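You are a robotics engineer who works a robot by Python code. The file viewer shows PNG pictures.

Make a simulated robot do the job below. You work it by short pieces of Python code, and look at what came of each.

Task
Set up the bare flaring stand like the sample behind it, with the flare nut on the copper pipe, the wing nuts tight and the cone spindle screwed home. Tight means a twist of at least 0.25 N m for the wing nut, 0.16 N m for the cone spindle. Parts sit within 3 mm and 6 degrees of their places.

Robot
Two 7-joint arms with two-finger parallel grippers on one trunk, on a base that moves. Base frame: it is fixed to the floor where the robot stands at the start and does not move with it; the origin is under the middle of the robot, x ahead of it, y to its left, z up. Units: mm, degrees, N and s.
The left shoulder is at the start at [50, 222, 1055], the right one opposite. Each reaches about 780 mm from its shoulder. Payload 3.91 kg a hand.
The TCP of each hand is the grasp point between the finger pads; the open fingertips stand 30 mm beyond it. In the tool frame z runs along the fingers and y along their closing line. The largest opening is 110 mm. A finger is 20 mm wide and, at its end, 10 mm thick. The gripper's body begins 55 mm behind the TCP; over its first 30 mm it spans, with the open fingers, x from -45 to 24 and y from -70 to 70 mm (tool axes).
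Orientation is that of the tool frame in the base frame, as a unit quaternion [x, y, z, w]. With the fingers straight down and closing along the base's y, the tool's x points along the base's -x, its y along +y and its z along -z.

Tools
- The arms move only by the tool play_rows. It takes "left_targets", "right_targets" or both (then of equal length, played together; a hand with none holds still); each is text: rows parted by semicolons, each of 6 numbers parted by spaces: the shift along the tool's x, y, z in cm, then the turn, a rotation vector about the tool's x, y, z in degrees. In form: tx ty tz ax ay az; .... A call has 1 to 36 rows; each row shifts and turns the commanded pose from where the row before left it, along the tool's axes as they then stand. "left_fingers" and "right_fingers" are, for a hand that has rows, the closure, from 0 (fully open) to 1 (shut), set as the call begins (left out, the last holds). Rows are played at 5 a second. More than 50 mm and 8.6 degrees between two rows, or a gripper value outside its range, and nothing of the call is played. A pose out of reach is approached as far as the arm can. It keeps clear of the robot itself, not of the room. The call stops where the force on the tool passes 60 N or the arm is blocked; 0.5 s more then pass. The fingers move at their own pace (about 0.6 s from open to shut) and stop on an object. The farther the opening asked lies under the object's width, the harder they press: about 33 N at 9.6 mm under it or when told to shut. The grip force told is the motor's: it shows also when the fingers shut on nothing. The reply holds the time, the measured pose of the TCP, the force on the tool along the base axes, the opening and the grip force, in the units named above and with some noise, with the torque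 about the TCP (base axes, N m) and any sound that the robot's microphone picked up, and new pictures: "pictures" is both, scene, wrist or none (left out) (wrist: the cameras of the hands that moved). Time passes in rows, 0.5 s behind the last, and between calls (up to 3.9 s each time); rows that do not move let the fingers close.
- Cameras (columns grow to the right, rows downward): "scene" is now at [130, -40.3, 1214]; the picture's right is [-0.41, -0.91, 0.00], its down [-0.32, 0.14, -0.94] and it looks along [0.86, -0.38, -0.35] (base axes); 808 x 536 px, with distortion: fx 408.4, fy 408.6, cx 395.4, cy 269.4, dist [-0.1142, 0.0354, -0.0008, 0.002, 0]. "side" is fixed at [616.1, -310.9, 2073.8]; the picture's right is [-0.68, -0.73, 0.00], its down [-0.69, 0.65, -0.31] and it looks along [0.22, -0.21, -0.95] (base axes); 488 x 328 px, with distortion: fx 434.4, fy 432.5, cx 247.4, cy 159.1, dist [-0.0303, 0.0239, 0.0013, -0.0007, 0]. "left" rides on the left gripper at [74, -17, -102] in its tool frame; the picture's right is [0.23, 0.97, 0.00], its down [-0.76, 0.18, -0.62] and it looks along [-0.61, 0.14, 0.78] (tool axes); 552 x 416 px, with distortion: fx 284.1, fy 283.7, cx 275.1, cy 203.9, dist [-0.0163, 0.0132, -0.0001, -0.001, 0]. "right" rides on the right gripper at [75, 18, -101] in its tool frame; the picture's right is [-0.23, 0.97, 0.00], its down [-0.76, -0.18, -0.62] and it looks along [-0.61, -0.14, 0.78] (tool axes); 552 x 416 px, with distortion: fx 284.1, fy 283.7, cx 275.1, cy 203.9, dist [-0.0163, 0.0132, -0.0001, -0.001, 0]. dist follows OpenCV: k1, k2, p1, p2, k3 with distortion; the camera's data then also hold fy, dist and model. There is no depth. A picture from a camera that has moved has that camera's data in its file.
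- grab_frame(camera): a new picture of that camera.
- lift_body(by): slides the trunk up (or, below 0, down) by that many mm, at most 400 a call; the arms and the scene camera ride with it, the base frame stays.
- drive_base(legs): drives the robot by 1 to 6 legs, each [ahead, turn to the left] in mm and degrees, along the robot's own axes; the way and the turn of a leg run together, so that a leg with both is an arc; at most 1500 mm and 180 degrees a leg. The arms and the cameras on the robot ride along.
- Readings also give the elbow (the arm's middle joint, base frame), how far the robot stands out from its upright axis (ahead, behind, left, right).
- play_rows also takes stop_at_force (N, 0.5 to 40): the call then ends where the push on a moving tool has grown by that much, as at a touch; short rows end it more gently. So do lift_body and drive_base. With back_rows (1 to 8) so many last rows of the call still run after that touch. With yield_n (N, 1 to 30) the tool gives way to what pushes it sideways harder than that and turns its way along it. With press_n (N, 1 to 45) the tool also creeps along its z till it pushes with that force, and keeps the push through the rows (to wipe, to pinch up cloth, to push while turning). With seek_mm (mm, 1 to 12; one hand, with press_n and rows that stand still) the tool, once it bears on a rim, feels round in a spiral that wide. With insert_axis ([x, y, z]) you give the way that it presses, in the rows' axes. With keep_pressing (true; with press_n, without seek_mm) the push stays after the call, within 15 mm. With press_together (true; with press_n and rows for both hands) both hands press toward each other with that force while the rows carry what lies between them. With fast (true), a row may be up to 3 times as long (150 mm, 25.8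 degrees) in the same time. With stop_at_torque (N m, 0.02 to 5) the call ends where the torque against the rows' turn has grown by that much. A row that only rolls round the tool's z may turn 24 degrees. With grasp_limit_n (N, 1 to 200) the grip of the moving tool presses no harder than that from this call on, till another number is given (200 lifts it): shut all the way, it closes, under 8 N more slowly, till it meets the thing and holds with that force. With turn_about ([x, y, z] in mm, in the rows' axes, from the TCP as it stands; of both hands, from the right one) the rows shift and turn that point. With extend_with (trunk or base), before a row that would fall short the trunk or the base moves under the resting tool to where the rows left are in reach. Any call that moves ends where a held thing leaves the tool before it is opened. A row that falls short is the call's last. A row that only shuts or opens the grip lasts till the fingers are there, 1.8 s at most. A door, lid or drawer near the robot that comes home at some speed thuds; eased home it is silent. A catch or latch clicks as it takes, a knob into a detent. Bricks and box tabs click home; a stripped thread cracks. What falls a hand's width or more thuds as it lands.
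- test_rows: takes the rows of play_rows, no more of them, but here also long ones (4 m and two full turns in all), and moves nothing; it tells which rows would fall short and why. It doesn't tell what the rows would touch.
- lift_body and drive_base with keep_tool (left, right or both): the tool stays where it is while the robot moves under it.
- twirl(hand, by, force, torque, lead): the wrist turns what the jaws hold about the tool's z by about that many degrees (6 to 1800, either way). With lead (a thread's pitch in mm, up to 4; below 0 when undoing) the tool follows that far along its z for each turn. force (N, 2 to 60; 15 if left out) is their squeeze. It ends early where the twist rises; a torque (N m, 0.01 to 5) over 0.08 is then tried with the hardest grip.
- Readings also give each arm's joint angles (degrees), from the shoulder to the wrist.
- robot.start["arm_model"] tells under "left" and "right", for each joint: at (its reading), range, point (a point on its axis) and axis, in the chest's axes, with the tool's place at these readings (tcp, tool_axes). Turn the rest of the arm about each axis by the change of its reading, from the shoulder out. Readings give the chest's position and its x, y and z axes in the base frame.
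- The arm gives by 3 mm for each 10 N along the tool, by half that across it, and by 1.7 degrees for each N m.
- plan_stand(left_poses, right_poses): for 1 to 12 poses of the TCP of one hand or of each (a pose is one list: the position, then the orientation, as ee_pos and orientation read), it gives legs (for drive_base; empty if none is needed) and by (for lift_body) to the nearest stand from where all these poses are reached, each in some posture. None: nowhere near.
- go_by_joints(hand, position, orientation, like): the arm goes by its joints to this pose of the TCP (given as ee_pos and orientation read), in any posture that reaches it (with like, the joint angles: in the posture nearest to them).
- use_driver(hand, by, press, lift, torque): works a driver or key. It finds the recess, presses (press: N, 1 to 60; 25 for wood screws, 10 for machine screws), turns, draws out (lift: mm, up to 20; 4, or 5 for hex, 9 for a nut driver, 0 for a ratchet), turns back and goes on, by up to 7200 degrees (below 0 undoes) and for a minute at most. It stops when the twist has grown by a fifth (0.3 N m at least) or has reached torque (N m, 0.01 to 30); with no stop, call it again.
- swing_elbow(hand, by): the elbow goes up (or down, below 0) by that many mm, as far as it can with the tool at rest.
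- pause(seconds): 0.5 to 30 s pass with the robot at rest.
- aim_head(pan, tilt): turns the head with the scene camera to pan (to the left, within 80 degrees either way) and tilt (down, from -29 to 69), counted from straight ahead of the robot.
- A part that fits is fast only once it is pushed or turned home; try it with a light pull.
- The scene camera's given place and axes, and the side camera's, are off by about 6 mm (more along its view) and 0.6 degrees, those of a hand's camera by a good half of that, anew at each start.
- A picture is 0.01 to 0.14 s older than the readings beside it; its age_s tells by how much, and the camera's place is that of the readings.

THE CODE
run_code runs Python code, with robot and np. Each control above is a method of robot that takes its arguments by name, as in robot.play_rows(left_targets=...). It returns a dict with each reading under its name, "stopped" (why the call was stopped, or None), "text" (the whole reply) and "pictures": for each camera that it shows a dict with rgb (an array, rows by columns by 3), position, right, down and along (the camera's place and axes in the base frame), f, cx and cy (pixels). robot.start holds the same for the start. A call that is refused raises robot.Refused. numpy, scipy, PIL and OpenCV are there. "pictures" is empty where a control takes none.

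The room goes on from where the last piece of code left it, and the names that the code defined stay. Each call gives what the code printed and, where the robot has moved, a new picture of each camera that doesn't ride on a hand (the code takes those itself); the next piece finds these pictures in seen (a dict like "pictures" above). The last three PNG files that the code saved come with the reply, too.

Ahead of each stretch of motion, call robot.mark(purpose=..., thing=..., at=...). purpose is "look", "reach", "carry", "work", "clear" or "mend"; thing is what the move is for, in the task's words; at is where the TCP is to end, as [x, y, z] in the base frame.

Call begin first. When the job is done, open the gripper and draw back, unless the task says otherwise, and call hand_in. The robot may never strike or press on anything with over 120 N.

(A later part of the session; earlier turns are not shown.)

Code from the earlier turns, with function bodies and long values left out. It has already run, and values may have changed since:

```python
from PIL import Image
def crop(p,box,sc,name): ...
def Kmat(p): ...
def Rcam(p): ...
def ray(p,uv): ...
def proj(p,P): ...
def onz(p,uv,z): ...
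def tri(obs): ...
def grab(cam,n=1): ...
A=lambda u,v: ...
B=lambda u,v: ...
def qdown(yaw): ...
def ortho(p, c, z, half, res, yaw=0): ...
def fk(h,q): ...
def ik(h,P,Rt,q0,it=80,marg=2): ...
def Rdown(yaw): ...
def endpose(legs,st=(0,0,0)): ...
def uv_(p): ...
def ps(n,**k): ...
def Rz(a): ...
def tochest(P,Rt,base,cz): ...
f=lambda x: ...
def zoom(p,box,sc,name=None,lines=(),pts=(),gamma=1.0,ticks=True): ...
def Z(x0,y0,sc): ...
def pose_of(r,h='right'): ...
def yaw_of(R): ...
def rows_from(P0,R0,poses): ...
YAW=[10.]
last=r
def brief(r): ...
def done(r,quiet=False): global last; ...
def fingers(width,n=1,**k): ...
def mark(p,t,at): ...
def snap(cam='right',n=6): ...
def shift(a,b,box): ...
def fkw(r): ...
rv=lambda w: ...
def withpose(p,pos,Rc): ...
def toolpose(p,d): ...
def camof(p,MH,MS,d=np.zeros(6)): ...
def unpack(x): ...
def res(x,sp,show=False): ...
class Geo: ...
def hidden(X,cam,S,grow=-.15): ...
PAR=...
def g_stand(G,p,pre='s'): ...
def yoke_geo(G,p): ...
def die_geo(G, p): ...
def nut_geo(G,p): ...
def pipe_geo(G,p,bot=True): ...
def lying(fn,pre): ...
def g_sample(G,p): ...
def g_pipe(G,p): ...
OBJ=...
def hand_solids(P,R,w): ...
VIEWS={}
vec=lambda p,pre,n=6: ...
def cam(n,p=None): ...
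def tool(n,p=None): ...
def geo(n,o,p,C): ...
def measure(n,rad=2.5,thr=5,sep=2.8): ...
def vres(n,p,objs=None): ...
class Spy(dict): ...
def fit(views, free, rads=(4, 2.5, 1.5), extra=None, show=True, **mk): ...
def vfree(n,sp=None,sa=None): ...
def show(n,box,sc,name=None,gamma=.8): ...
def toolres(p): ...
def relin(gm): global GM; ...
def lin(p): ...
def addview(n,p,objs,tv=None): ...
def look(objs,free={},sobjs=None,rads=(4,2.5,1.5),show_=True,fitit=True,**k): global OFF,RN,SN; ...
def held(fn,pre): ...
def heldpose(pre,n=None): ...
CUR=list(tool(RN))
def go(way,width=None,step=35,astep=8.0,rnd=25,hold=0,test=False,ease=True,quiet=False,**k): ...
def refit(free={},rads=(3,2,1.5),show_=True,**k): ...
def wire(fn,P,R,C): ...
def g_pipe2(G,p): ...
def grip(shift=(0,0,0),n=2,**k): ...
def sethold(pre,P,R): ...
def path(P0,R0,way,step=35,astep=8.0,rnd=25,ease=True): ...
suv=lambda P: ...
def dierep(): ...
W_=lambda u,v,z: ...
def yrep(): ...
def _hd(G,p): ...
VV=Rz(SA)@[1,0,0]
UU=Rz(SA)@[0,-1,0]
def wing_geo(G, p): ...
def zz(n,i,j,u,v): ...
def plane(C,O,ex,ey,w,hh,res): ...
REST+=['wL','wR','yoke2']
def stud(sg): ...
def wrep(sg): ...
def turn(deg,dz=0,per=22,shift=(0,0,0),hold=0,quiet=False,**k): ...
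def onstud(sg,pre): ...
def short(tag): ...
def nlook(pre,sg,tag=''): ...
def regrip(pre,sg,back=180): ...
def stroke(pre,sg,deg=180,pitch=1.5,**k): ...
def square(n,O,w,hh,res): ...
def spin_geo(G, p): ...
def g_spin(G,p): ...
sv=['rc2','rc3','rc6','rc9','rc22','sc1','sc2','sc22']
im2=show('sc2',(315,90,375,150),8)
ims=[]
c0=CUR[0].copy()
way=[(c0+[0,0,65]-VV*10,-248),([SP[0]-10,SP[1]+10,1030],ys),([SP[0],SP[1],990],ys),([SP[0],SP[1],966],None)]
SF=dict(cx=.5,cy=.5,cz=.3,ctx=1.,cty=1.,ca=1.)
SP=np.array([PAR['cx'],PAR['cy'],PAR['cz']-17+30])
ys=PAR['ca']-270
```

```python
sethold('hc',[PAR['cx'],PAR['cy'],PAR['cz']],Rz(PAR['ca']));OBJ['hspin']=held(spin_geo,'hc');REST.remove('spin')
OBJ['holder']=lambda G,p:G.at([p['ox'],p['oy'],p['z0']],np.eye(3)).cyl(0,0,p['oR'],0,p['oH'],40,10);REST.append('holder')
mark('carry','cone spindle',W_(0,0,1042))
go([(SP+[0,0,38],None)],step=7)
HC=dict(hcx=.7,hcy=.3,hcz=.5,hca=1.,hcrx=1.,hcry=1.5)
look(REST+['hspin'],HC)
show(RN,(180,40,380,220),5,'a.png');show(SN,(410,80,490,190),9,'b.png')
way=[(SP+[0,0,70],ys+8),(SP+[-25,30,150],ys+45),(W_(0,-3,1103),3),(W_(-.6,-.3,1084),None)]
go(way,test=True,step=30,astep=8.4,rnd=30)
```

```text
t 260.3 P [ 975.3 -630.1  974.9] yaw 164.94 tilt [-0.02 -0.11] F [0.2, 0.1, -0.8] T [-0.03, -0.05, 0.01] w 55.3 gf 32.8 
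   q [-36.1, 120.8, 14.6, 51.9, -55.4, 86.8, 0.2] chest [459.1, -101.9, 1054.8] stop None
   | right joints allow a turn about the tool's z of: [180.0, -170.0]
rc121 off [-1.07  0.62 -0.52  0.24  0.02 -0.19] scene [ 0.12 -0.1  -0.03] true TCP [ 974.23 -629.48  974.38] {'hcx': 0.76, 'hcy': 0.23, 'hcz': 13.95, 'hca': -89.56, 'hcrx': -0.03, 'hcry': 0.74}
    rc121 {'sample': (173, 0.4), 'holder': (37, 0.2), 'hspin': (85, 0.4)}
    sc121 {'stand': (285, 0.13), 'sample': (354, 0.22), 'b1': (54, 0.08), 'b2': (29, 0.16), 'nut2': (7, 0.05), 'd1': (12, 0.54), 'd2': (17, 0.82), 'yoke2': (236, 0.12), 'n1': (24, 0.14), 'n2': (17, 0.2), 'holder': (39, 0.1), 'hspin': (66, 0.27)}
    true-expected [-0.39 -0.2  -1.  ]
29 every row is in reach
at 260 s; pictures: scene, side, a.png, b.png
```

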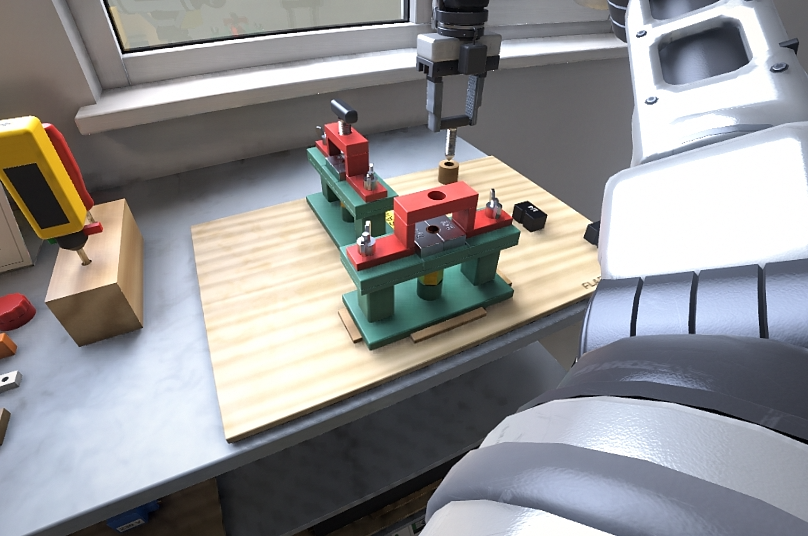

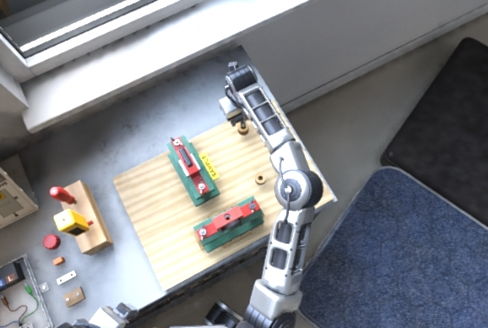

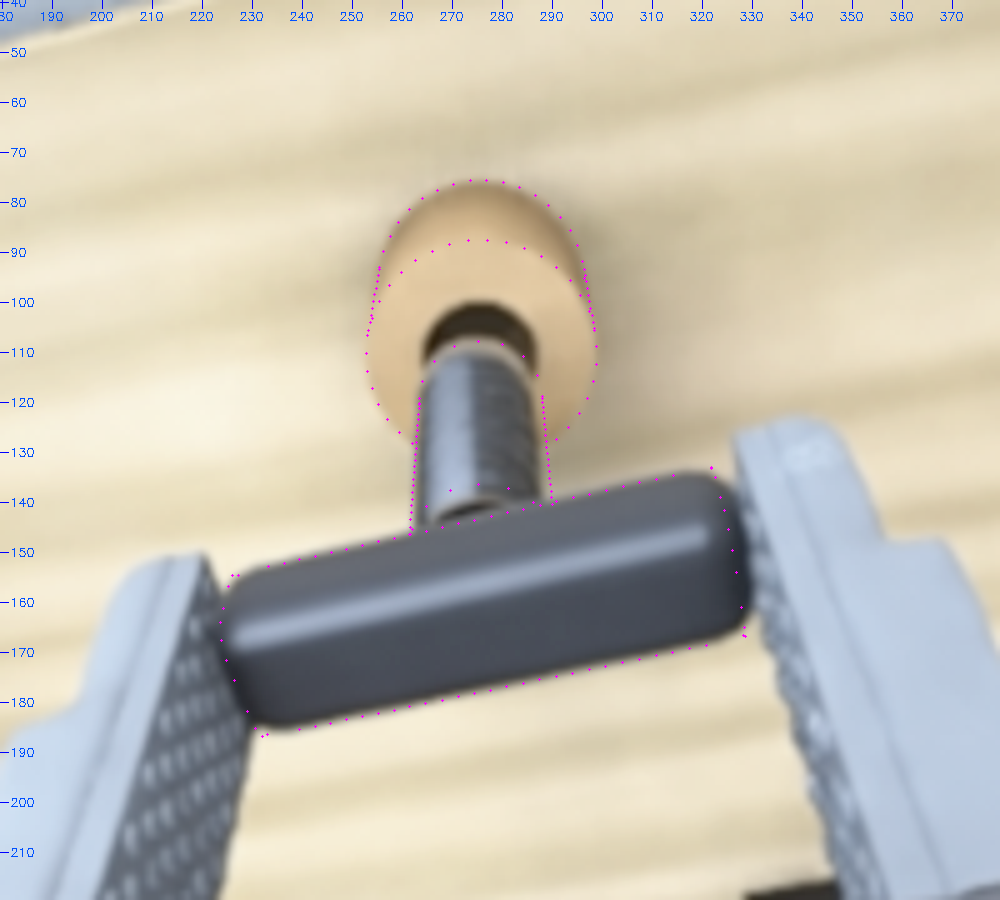

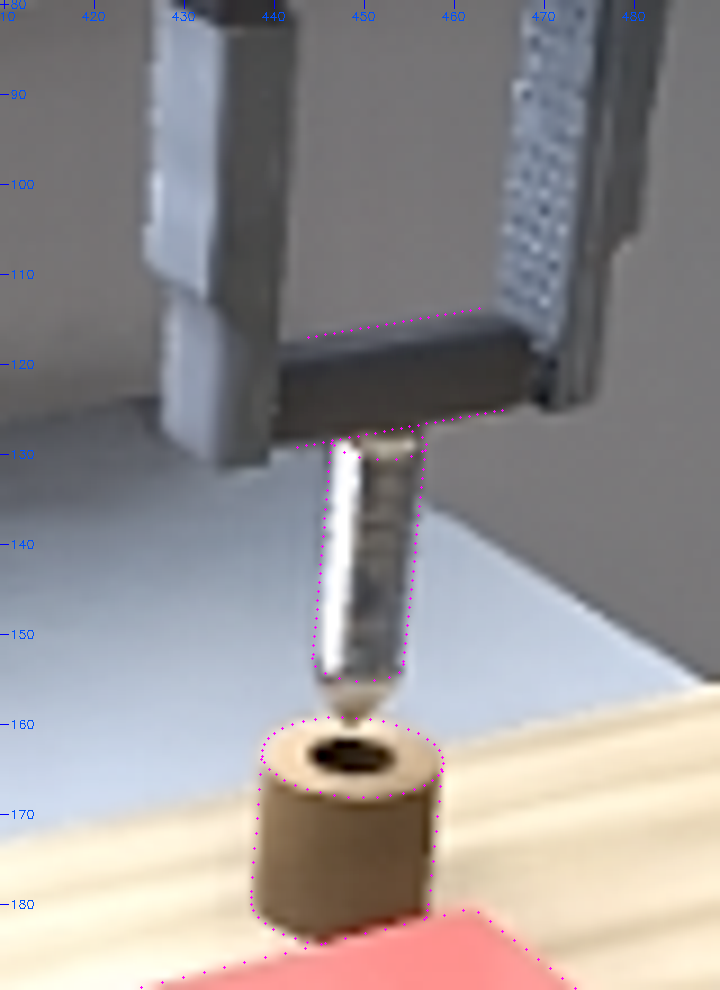

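```python
go(way,step=30,astep=8.4,rnd=30,hold=1)
look(REST+['hspin'],{**HC,'sx':.3,'sy':.3,'sa':.1,'ku':.1,'kv':.1,'cR':.3},rads=(5,3,2,1.5))
def hole(): return np.array([PAR['sx'],PAR['sy'],0])+PAR['ku']*UU+PAR['kv']*VV
def crep():
    P,R=heldpose('hc');print('top-hole',P-hole(),'cone rim',P-60*R[:,2]-hole(),'tip z',P[2]-72,'tilt',np.degrees(R[:2,2]),'tool tilt',np.degrees(-CUR[1][:2,2]));return P-60*R[:,2]-hole()
crep()
show(RN,(180,40,380,220),5,'a.png');show(SN,(380,70,500,220),7,'b.png');
```

```text
t 266.5 P [ 793.1 -405.8 1082.9] yaw 3.21 tilt [ 0.12 -0.11] F [-0.1, 0.9, -0.9] T [0.01, 0.03, 0.0] w 55.3 gf 32.9 
   q [18.2, 117.0, 12.3, 116.8, -51.7, 103.8, -142.5] chest [459.1, -101.9, 1054.4] stop None
   | right joints allow a turn about the tool's z of: [330.0, -30.0]
rc122 off [-0.83  0.37  0.57  0.04  0.01 -0.01] scene [-0.02 -0.08  0.08] true TCP [ 792.27 -405.43 1083.47] {'hcx': 0.82, 'hcy': 0.39, 'hcz': 14.88, 'hca': -89.96, 'hcrx': 0.99, 'hcry': 0.16, 'sx': 792.63, 'sy': -404.35, 'sa': 74.63, 'ku': -0.71, 'kv': -0.19, 'cR': 7.63}
    rc122 {'stand': (186, 0.27), 'sample': (78, 0.67), 'b1': (68, 0.11), 'b2': (35, 0.16), 'd1': (10, 0.29), 'd2': (9, 0.29), 'yoke2': (201, 0.13), 'n1': (42, 0.3), 'n2': (31, 0.21), 'holder': (33, 0.11), 'hspin': (62, 0.12)}
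    sc122 {'stand': (284, 0.13), 'sample': (353, 0.21), 'b1': (57, 0.08), 'b2': (57, 0.21), 'nut2': (7, 0.08), 'd1': (13, 0.37), 'd2': (16, 0.2), 'yoke2': (238, 0.14), 'n1': (24, 0.14), 'n2': (17, 0.19), 'holder': (17, 0.05), 'hspin': (62, 0.15)}
    true-expected [-0.05 -0.98 -0.53]
top-hole [  -0.44   -0.76 1068.59] cone rim [  -0.43   -1.87 1008.6 ] tip z 996.5850323266764 tilt [-0.    1.07] tool tilt [-0.11  0.07]
at 266 s; pictures: scene, side, a.png, b.png
```

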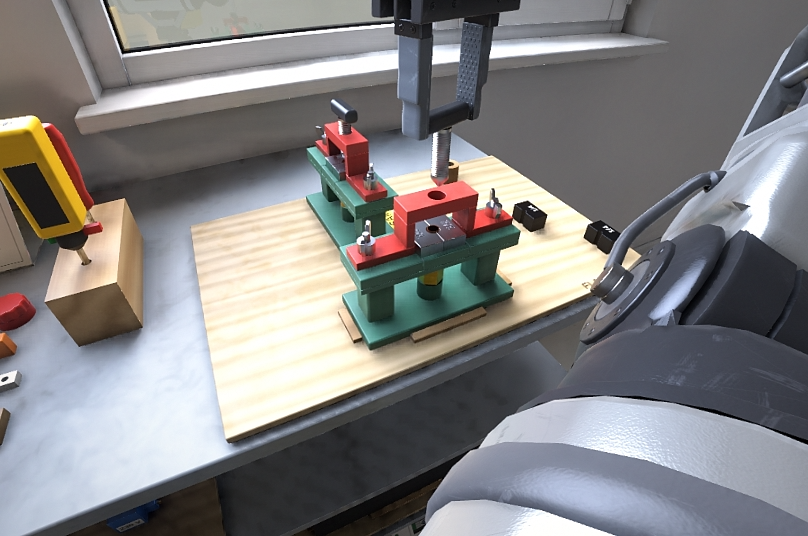

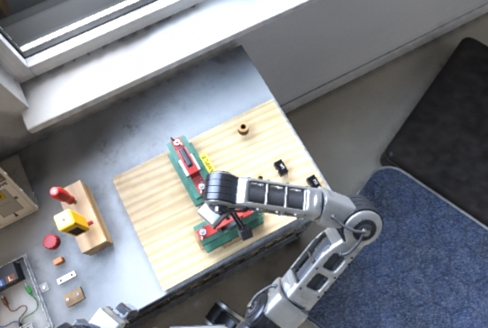

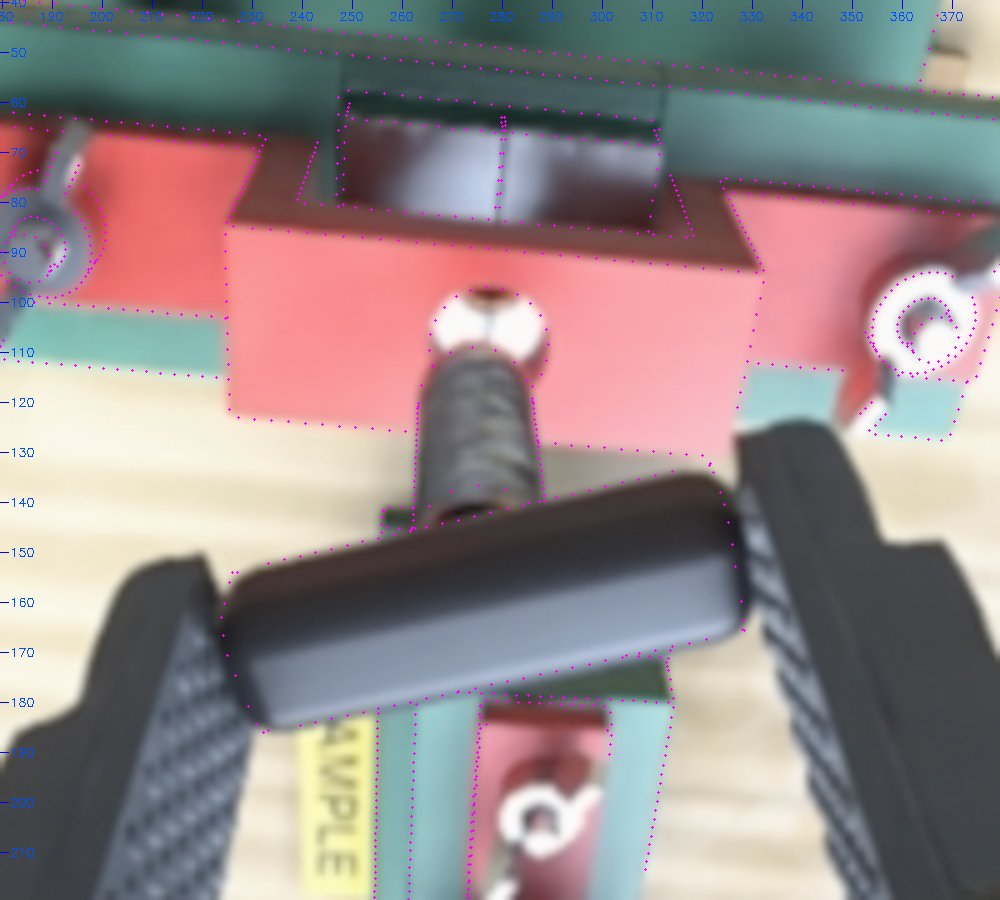

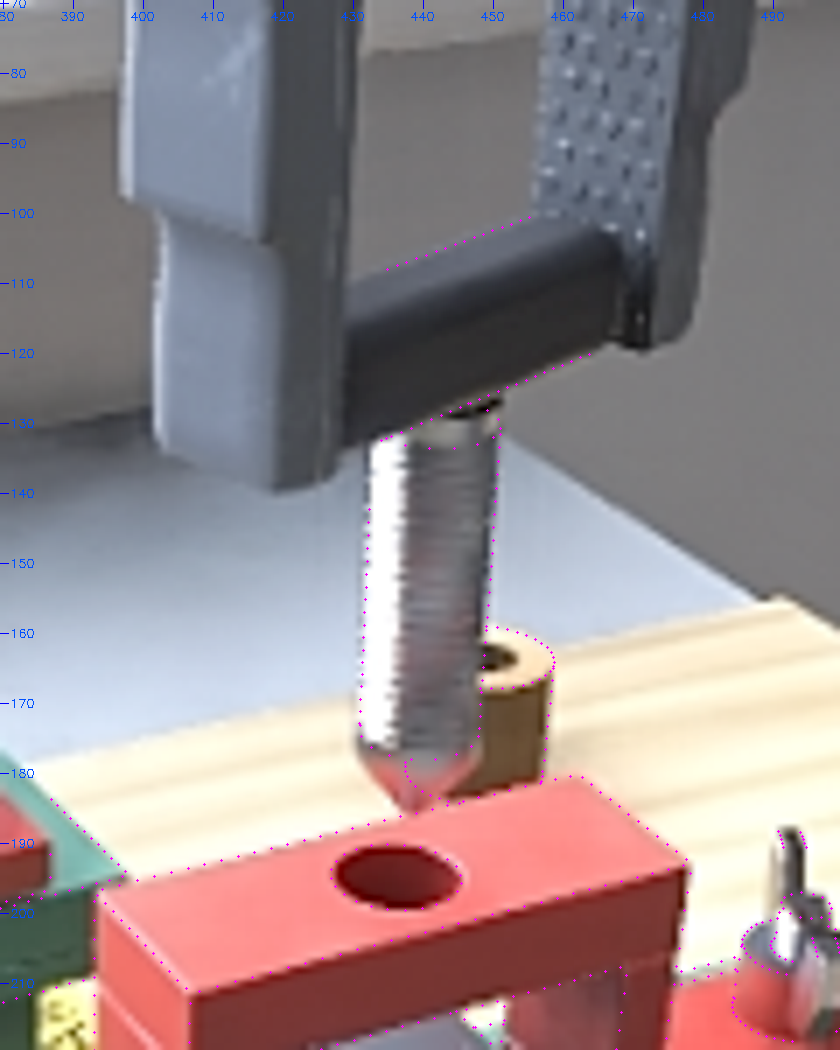

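```python
c0=CUR[0]+[.4,1.4,0]
go([(c0+[0,0,-4],None),([c0[0],c0[1],1034],None)],step=3.5,rnd=2,stop_at_force=4)
look(REST+['hspin'],{k:v*.5 for k,v in HC.items()});crep()
for n in ('sc1','sc2'): VIEWS[n]['objs']=['sspin']
fit(['sc1','sc2'],dict(msz=3.,msa=3.),(2,1.5),thr=2)
show(RN,(180,40,380,220),5,'a.png');show(SN,(380,110,500,260),7,'b.png');
```

```text
t 269.6 P [ 793.1 -405.2 1043.8] yaw 3.09 tilt [0. 0.] F [-0.5, -1.1, 0.6] T [0.01, 0.04, -0.02] w 55.3 gf 33.3 
   q [20.9, 112.7, 6.2, 122.3, -56.5, 100.7, -140.1] chest [459.1, -101.9, 1054.6] stop stopped in row 13 (right hand): the force on the tool changed by as much as was asked; the commanded pose now lies on the row's line, as far along as the tool got
   | right joints allow a turn about the tool's z of: [330.0, -40.0]
   | stopped in row 13 (right hand): the force on the tool changed by as much as was asked; the commanded pose now lies on the row's line, as far along as the tool got
rc123 off [-0.66  0.9   1.11 -0.03  0.02  0.05] scene [-0.05 -0.14 -0.05] true TCP [ 792.44 -404.3  1044.91] {'hcx': 0.96, 'hcy': 0.44, 'hcz': 14.87, 'hca': -90.25, 'hcrx': 0.73, 'hcry': -0.12}
    rc123 {'stand': (187, 0.26), 'sample': (87, 0.51), 'b1': (73, 0.08), 'b2': (8, 0.15), 'd1': (13, 0.32), 'd2': (9, 0.4), 'yoke2': (194, 0.15), 'n1': (39, 0.29), 'n2': (40, 0.17), 'holder': (23, 0.03), 'hspin': (55, 0.19)}
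    sc123 {'stand': (284, 0.13), 'sample': (353, 0.2), 'b1': (57, 0.07), 'b2': (60, 0.21), 'nut2': (7, 0.03), 'd1': (13, 0.29), 'd2': (16, 0.24), 'yoke2': (214, 0.13), 'n1': (24, 0.14), 'n2': (17, 0.18), 'holder': (7, 0.03), 'hspin': (34, 0.23)}
    true-expected [0.17 0.53 0.55]
top-hole [  -0.45    0.43 1030.04] cone rim [ -0.3   -0.36 970.05] tip z 958.043349480552 tilt [-0.14  0.75] tool tilt [0.02 0.03]
msz 1022.06(0.20); msa -14.55(0.51)
sc1 {'sspin': (72, 0.14)}
sc2 {'sspin': (75, 0.2)}
at 270 s; pictures: scene, side, a.png, b.png
```

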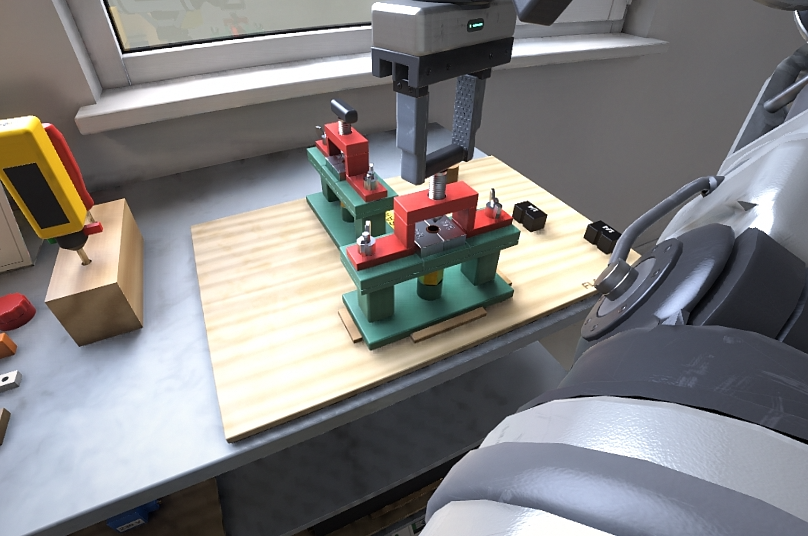

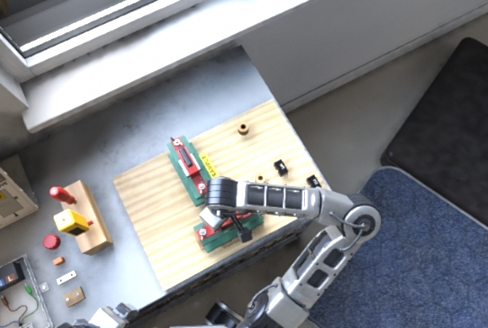

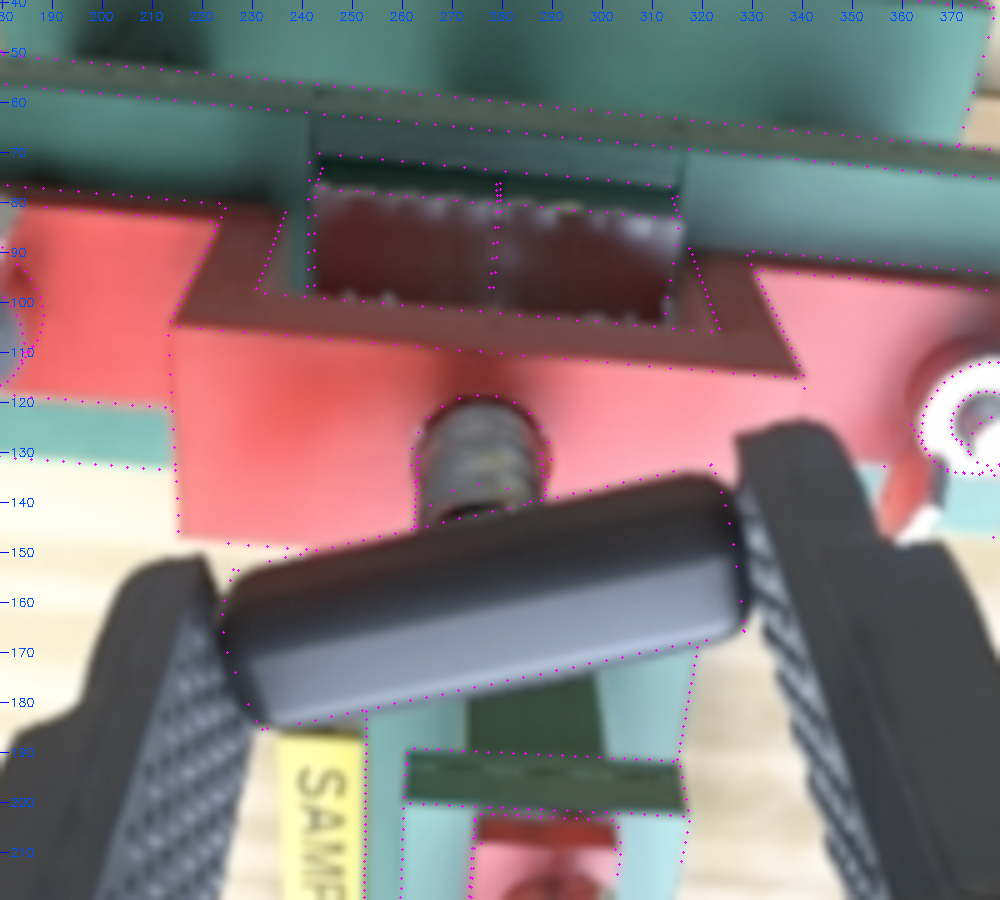

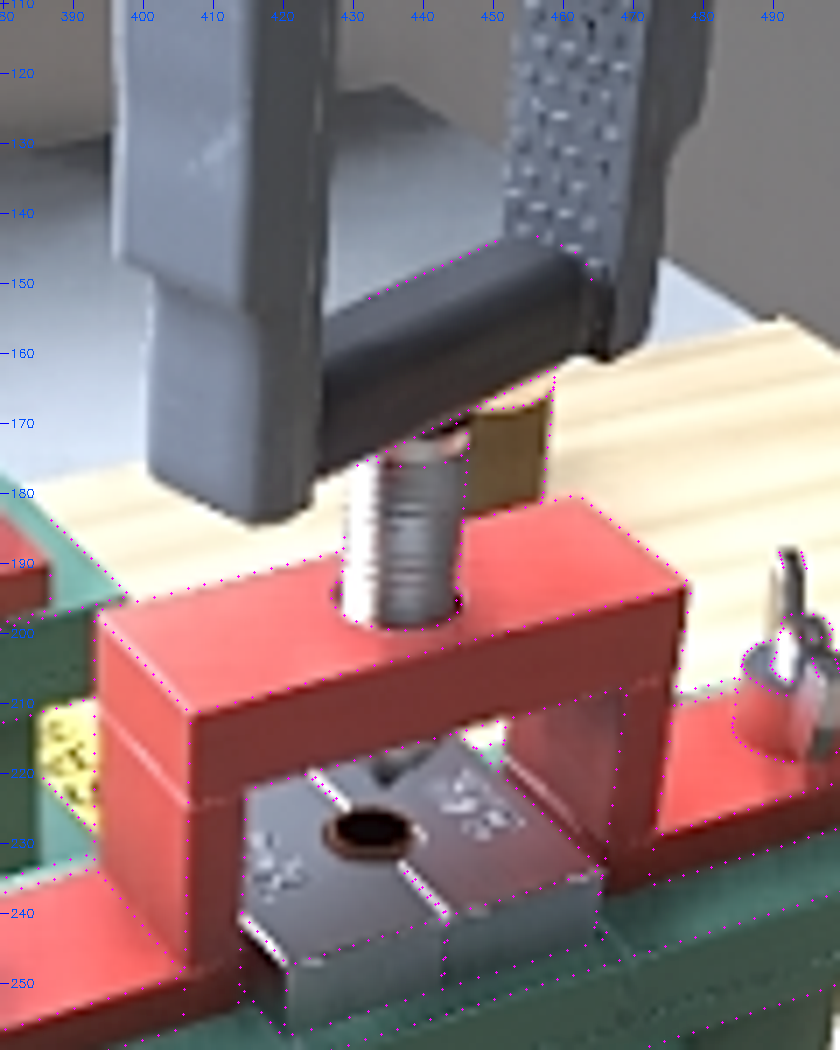

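```python
print(CUR, YAW, hole())
print({k:round(float(PAR[k]),2) for k in HC})
print(list(OBJ.keys()))
print(last['text'])
```

```text
[array([ 792.44, -404.3 , 1044.91]), array([[-1.  , -0.05, -0.  ],
       [-0.05,  1.  , -0.  ],
       [ 0.  , -0.  , -1.  ]])] [np.float64(3.195303709071908)] [ 791.9  -404.35    0.  ]
{'hcx': 0.96, 'hcy': 0.44, 'hcz': 14.87, 'hca': -90.25, 'hcrx': 0.73, 'hcry': -0.12}
['stand', 'sample', 'yoke', 'dR', 'dL', 'b1', 'b2', 'nut', 'pipe', 'hpipe', 'pipe2', 'hnut', 'nut2', 'hdie', 'd1', 'd2', 'hyoke', 'wR', 'wL', 'yoke2', 'hwing', 'n1', 'n2', 'spin', 'sspin', 'hspin', 'holder']
clock: 269.6
left_ee_pos: [736.9, -76.8, 1227.2]
left_orientation: [-0.093, 0.996, -0.001, 0.0]
left_wrist_force: [0.1, 0.0, -0.3]
left_ft_torque: [0.02, -0.04, -0.01]
left_grip_width: 109.9
left_grip_force: 0.0
left_joint angles: [138.8, 4.6, -76.4, 72.5, -43.9, 115.3, -94.9]
left_elbow: [657.5, 165.1, 1278.6]
right_ee_pos: [793.1, -405.2, 1043.8]
right_orientation: [-0.027, 1.0, 0.0, 0.0]
right_wrist_force: [-0.5, -1.1, 0.6]
right_ft_torque: [0.01, 0.04, -0.02]
right_grip_width: 55.3
right_grip_force: 33.3
right_joint angles: [20.9, 112.7, 6.2, 122.3, -56.5, 100.7, -140.1]
right_elbow: [573.7, -582.7, 1167.9]
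right joints allow a turn about the tool's z of: [330.0, -40.0]
trunk travel left (down, up): [-296.0, 186.0]
robot x, y, heading: [459.3, -103.1, 10.4]
stands out: [323.0, 293.0, 293.0, 569.0]
chest position: [459.1, -101.9, 1054.6]
chest axes: [[0.9832, 0.1828, 0.0001], [-0.1828, 0.9832, 0.0], [-0.0001, 0.0, 1.0]]
head pan, tilt: [-51.9, 40.0]
stopped in row 13 (right hand): the force on the tool changed by as much as was asked; the commanded pose now lies on the row's line, as far along as the tool got
at 270 s; pictures: none, as the robot has not moved
```

```python
mark('work','cone spindle',CUR[0]+[0,0,-1.3])
turn(220,per=20,press_n=4,stop_at_torque=.15,turn_about=[.9,.4,0],quiet=True); short('s1')
print(last['text'].split('\n')[-3:])
look(REST+['hspin'],{k:v*.5 for k,v in HC.items()}); crep()
print(CUR[0],YAW)
show(RN,(180,40,380,220),5,'a.png'); show(SN,(380,110,500,260),7,'b.png')
```

```text
s1 t 272.3 F [-1.1, -4.3, 4.0] T [0.05, 0.07, 0.07] w 55.3 j7 55.3 yaw -217.1  
['chest position: [459.0, -102.1, 1054.6]', 'chest axes: [[0.9832, 0.1827, 0.0002], [-0.1827, 0.9832, 0.0003], [-0.0002, -0.0003, 1.0]]', 'head pan, tilt: [-51.9, 40.0]']
rc124 off [-0.77  0.71 -0.19  0.05  0.12  0.02] scene [ 0.01 -0.11  0.  ] true TCP [ 791.73 -403.99 1043.61] {'hcx': 0.66, 'hcy': 0.44, 'hcz': 14.83, 'hca': -90.36, 'hcrx': -0.04, 'hcry': 0.14}
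    rc124 {'stand': (166, 0.38), 'sample': (19, 0.46), 'd1': (11, 0.71), 'd2': (15, 0.85), 'yoke2': (162, 0.32), 'n1': (9, 0.36), 'n2': (56, 0.17), 'hspin': (60, 0.19)}
    sc124 {'stand': (283, 0.13), 'sample': (352, 0.21), 'b1': (57, 0.1), 'b2': (57, 0.15), 'nut2': (7, 0.05), 'd1': (12, 0.33), 'd2': (16, 0.26), 'yoke2': (212, 0.13), 'n1': (24, 0.15), 'n2': (17, 0.09), 'holder': (2, 0.1), 'hspin': (53, 0.25)}
    true-expected [-0.11 -0.19 -1.3 ]
top-hole [   0.07   -0.38 1028.78] cone rim [  0.04  -0.44 968.78] tip z 956.7805341577671 tilt [0.03 0.07] tool tilt [ 0.12 -0.05]
[ 791.73 -403.99 1043.61] [np.float64(-217.08733867334388)]
at 272 s; pictures: scene, side, a.png, b.png
```

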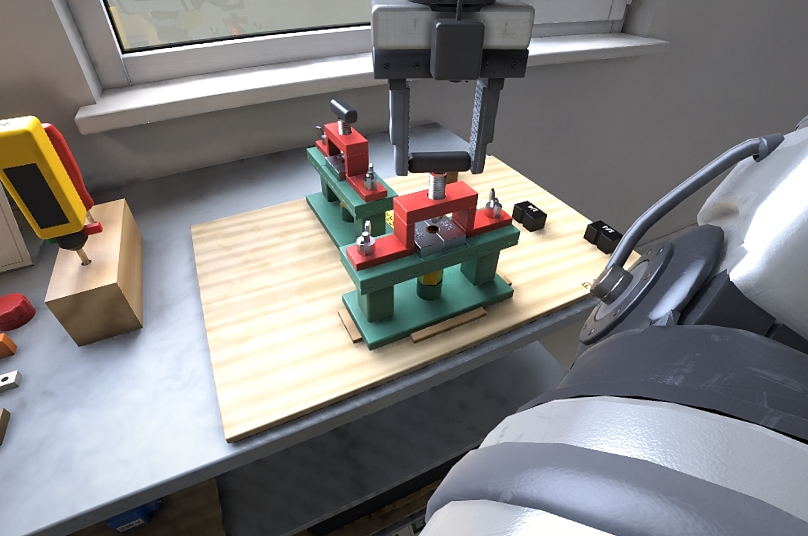

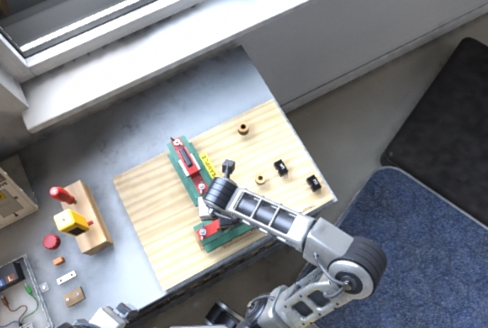

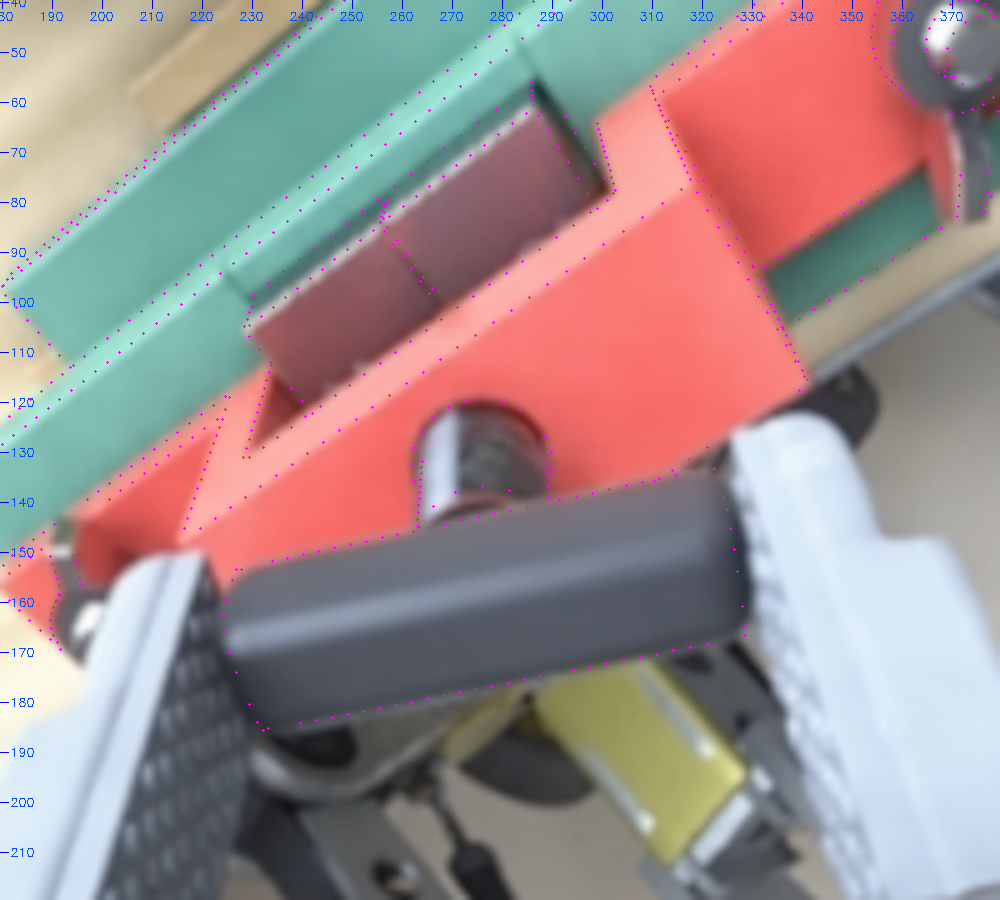

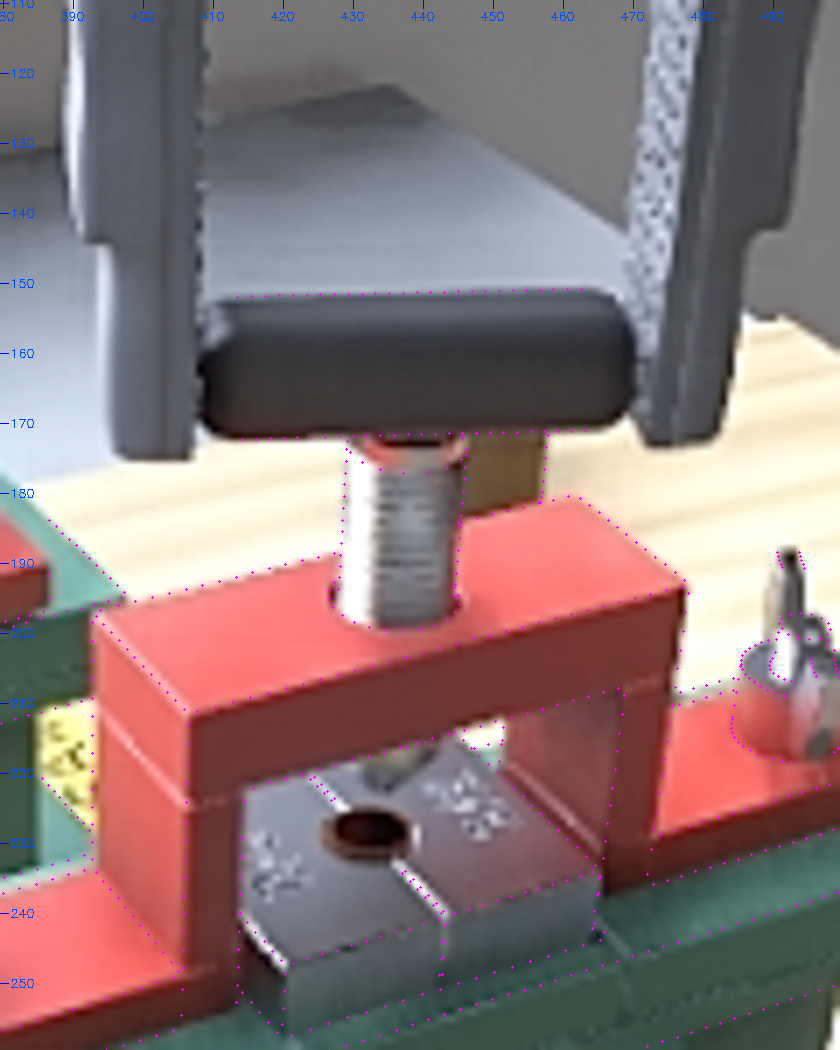

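```python
TOT=[220.3]
mark('work','cone spindle',[791.9,-404.35,1036.9])
fingers(70)
d=hole()-CUR[0];d[2]=0
turn(-180,per=22.6,shift=d,quiet=True); short('back')
look(REST+['hspin'],{k:v*1.0 for k,v in HC.items()}); crep()
print(CUR[0],YAW)
show(RN,(180,40,380,220),5,'a.png'); show(SN,(380,110,500,260),7,'b.png')
```

```text
t 273.4 P [ 792.4 -404.9 1043.9] yaw 143.02 tilt [ 0. -0.] F [0.2, -0.3, 0.2] T [0.01, -0.02, 0.0] w 70.1 gf 0.1 
   q [18.0, 147.7, -12.9, 122.7, -35.9, 74.0, 55.3] chest [459.1, -101.9, 1054.6] stop None
   | right_mean force: [0.01, -0.08, -0.07]
   | right joints allow a turn about the tool's z of: [110.0, -260.0]
back t 275.5 F [0.2, 0.2, 0.1] T [0.01, 0.02, 0.02] w 70.1 j7 -99.3 yaw -36.8  
rc125 off [-1.22  0.42  0.82  0.06 -0.03  0.11] scene [-0.01 -0.17  0.03] true TCP [ 791.68 -403.48 1042.42] {'hcx': -0.98, 'hcy': -0.02, 'hcz': 13.5, 'hca': -91.05, 'hcrx': 0.64, 'hcry': 1.04}
    rc125 {'stand': (167, 0.25), 'sample': (37, 0.35), 'b2': (31, 0.08), 'd1': (12, 0.73), 'd2': (9, 0.51), 'yoke2': (145, 0.12), 'n1': (50, 0.32), 'hspin': (60, 0.35)}
    sc125 {'stand': (286, 0.13), 'sample': (354, 0.2), 'b1': (57, 0.09), 'b2': (59, 0.12), 'nut2': (7, 0.07), 'd1': (12, 0.39), 'd2': (16, 0.32), 'yoke2': (210, 0.13), 'n1': (24, 0.09), 'n2': (17, 0.19), 'holder': (2, 0.12), 'hspin': (76, 0.24)}
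    true-expected [-0.21  0.87 -1.2 ]
top-hole [   0.5     0.25 1028.92] cone rim [ -1.05   0.28 968.94] tip z 956.9193449585905 tilt [ 1.48 -0.03] tool tilt [0.26 0.08]
[ 791.68 -403.48 1042.42] [np.float64(-36.83403558732448)]
at 275 s; pictures: scene, side, a.png, b.png
```

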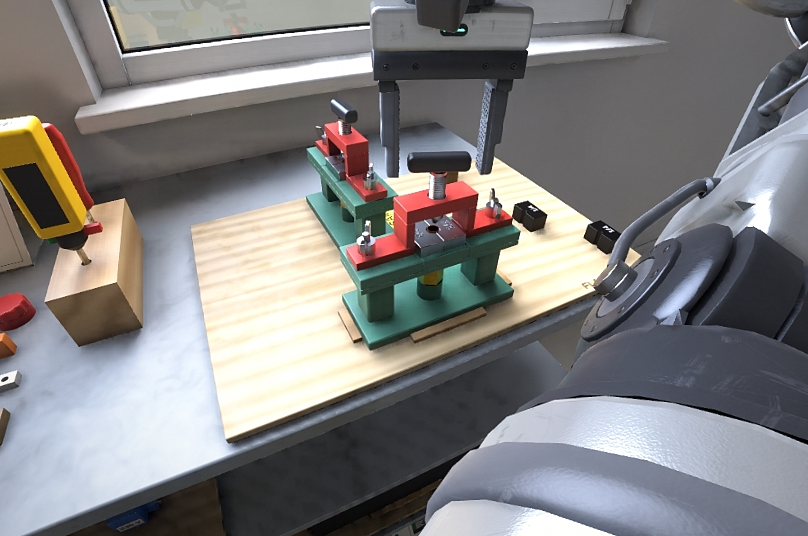

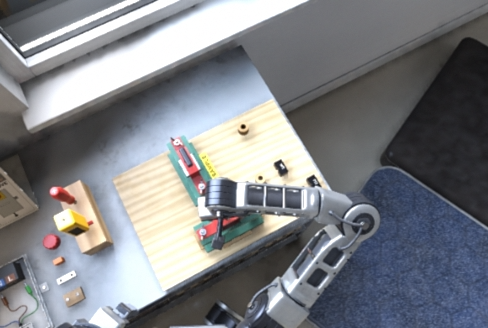

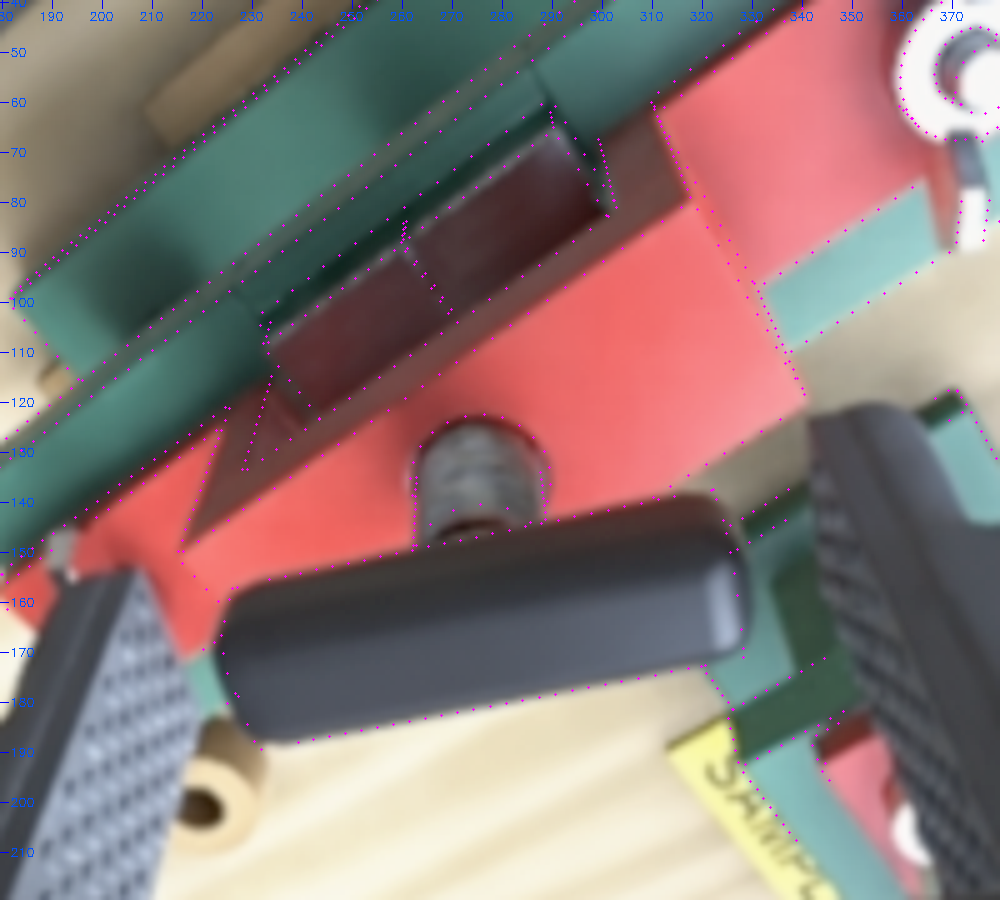

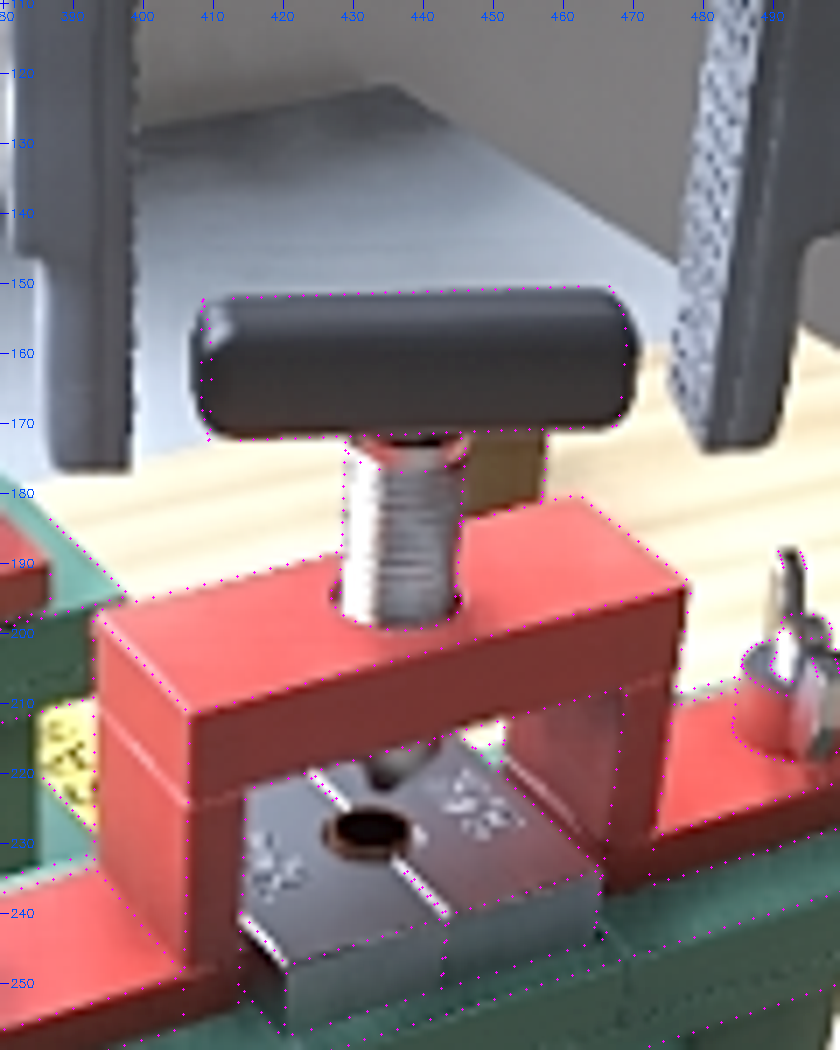

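```python
CEN=hole()+[.2,-.05,0]
def sgrip():
    d=CEN-CUR[0];d[2]=0
    t=CUR[1].T@d/10;CUR[0]=CUR[0]+d
    done(robot.play_rows(right_targets='%.4f %.4f %.4f 0 0 0'%tuple(t)+'; 0 0 0 0 0 0',right_fingers=1.0),True);short('grip')
def slook():
    import io,contextlib
    with contextlib.redirect_stdout(io.StringIO()):
        look(REST+['hspin'],{k:v*1.0 for k,v in HC.items()})
    P,R=heldpose('hc');print('   TCP',CUR[0],'bar',P-hole(),{k:round(float(PAR[k]),2) for k in HC})
def sstroke(deg=180,per=20,tq=.15):
    y=YAW[0];turn(deg,dz=deg/180.,per=per,stop_at_torque=tq,quiet=True);TOT[0]+=y-YAW[0];short('turn %.0f'%TOT[0]);return last['stopped']
def sback():
    done(robot.play_rows(right_targets='0 0 0 0 0 0',right_fingers=1-70/110),True)
    turn(-180,per=22.6,quiet=True);short('back')
sgrip(); st=sstroke(); slook()
if not st:
    sback(); slook()
show(RN,(180,40,380,220),5,'a.png'); show(SN,(380,110,500,260),7,'b.png')
```

```text
grip t 276.4 F [-2.7, 1.4, 2.0] T [-0.01, 0.0, -0.06] w 55.0 j7 -99.4 yaw -36.8  
turn 401 t 278.9 F [-1.8, -4.9, 0.9] T [0.33, -0.21, 0.02] w 55.0 j7 67.4 yaw -217.2  
   TCP [ 793.08 -404.97 1041.69] bar [   0.13   -0.05 1027.8 ] {'hcx': -1.13, 'hcy': 0.24, 'hcz': 13.89, 'hca': -90.66, 'hcrx': -0.73, 'hcry': 1.54}
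back t 281.9 F [-1.3, -0.1, -0.9] T [-0.02, 0.03, 0.0] w 70.3 j7 -99.5 yaw -36.5  
   TCP [ 791.44 -403.91 1040.85] bar [   0.51   -0.17 1027.83] {'hcx': -1.09, 'hcy': 0.11, 'hcz': 13.02, 'hca': -91.36, 'hcrx': 0.26, 'hcry': 2.65}
at 282 s; pictures: scene, side, a.png, b.png
```

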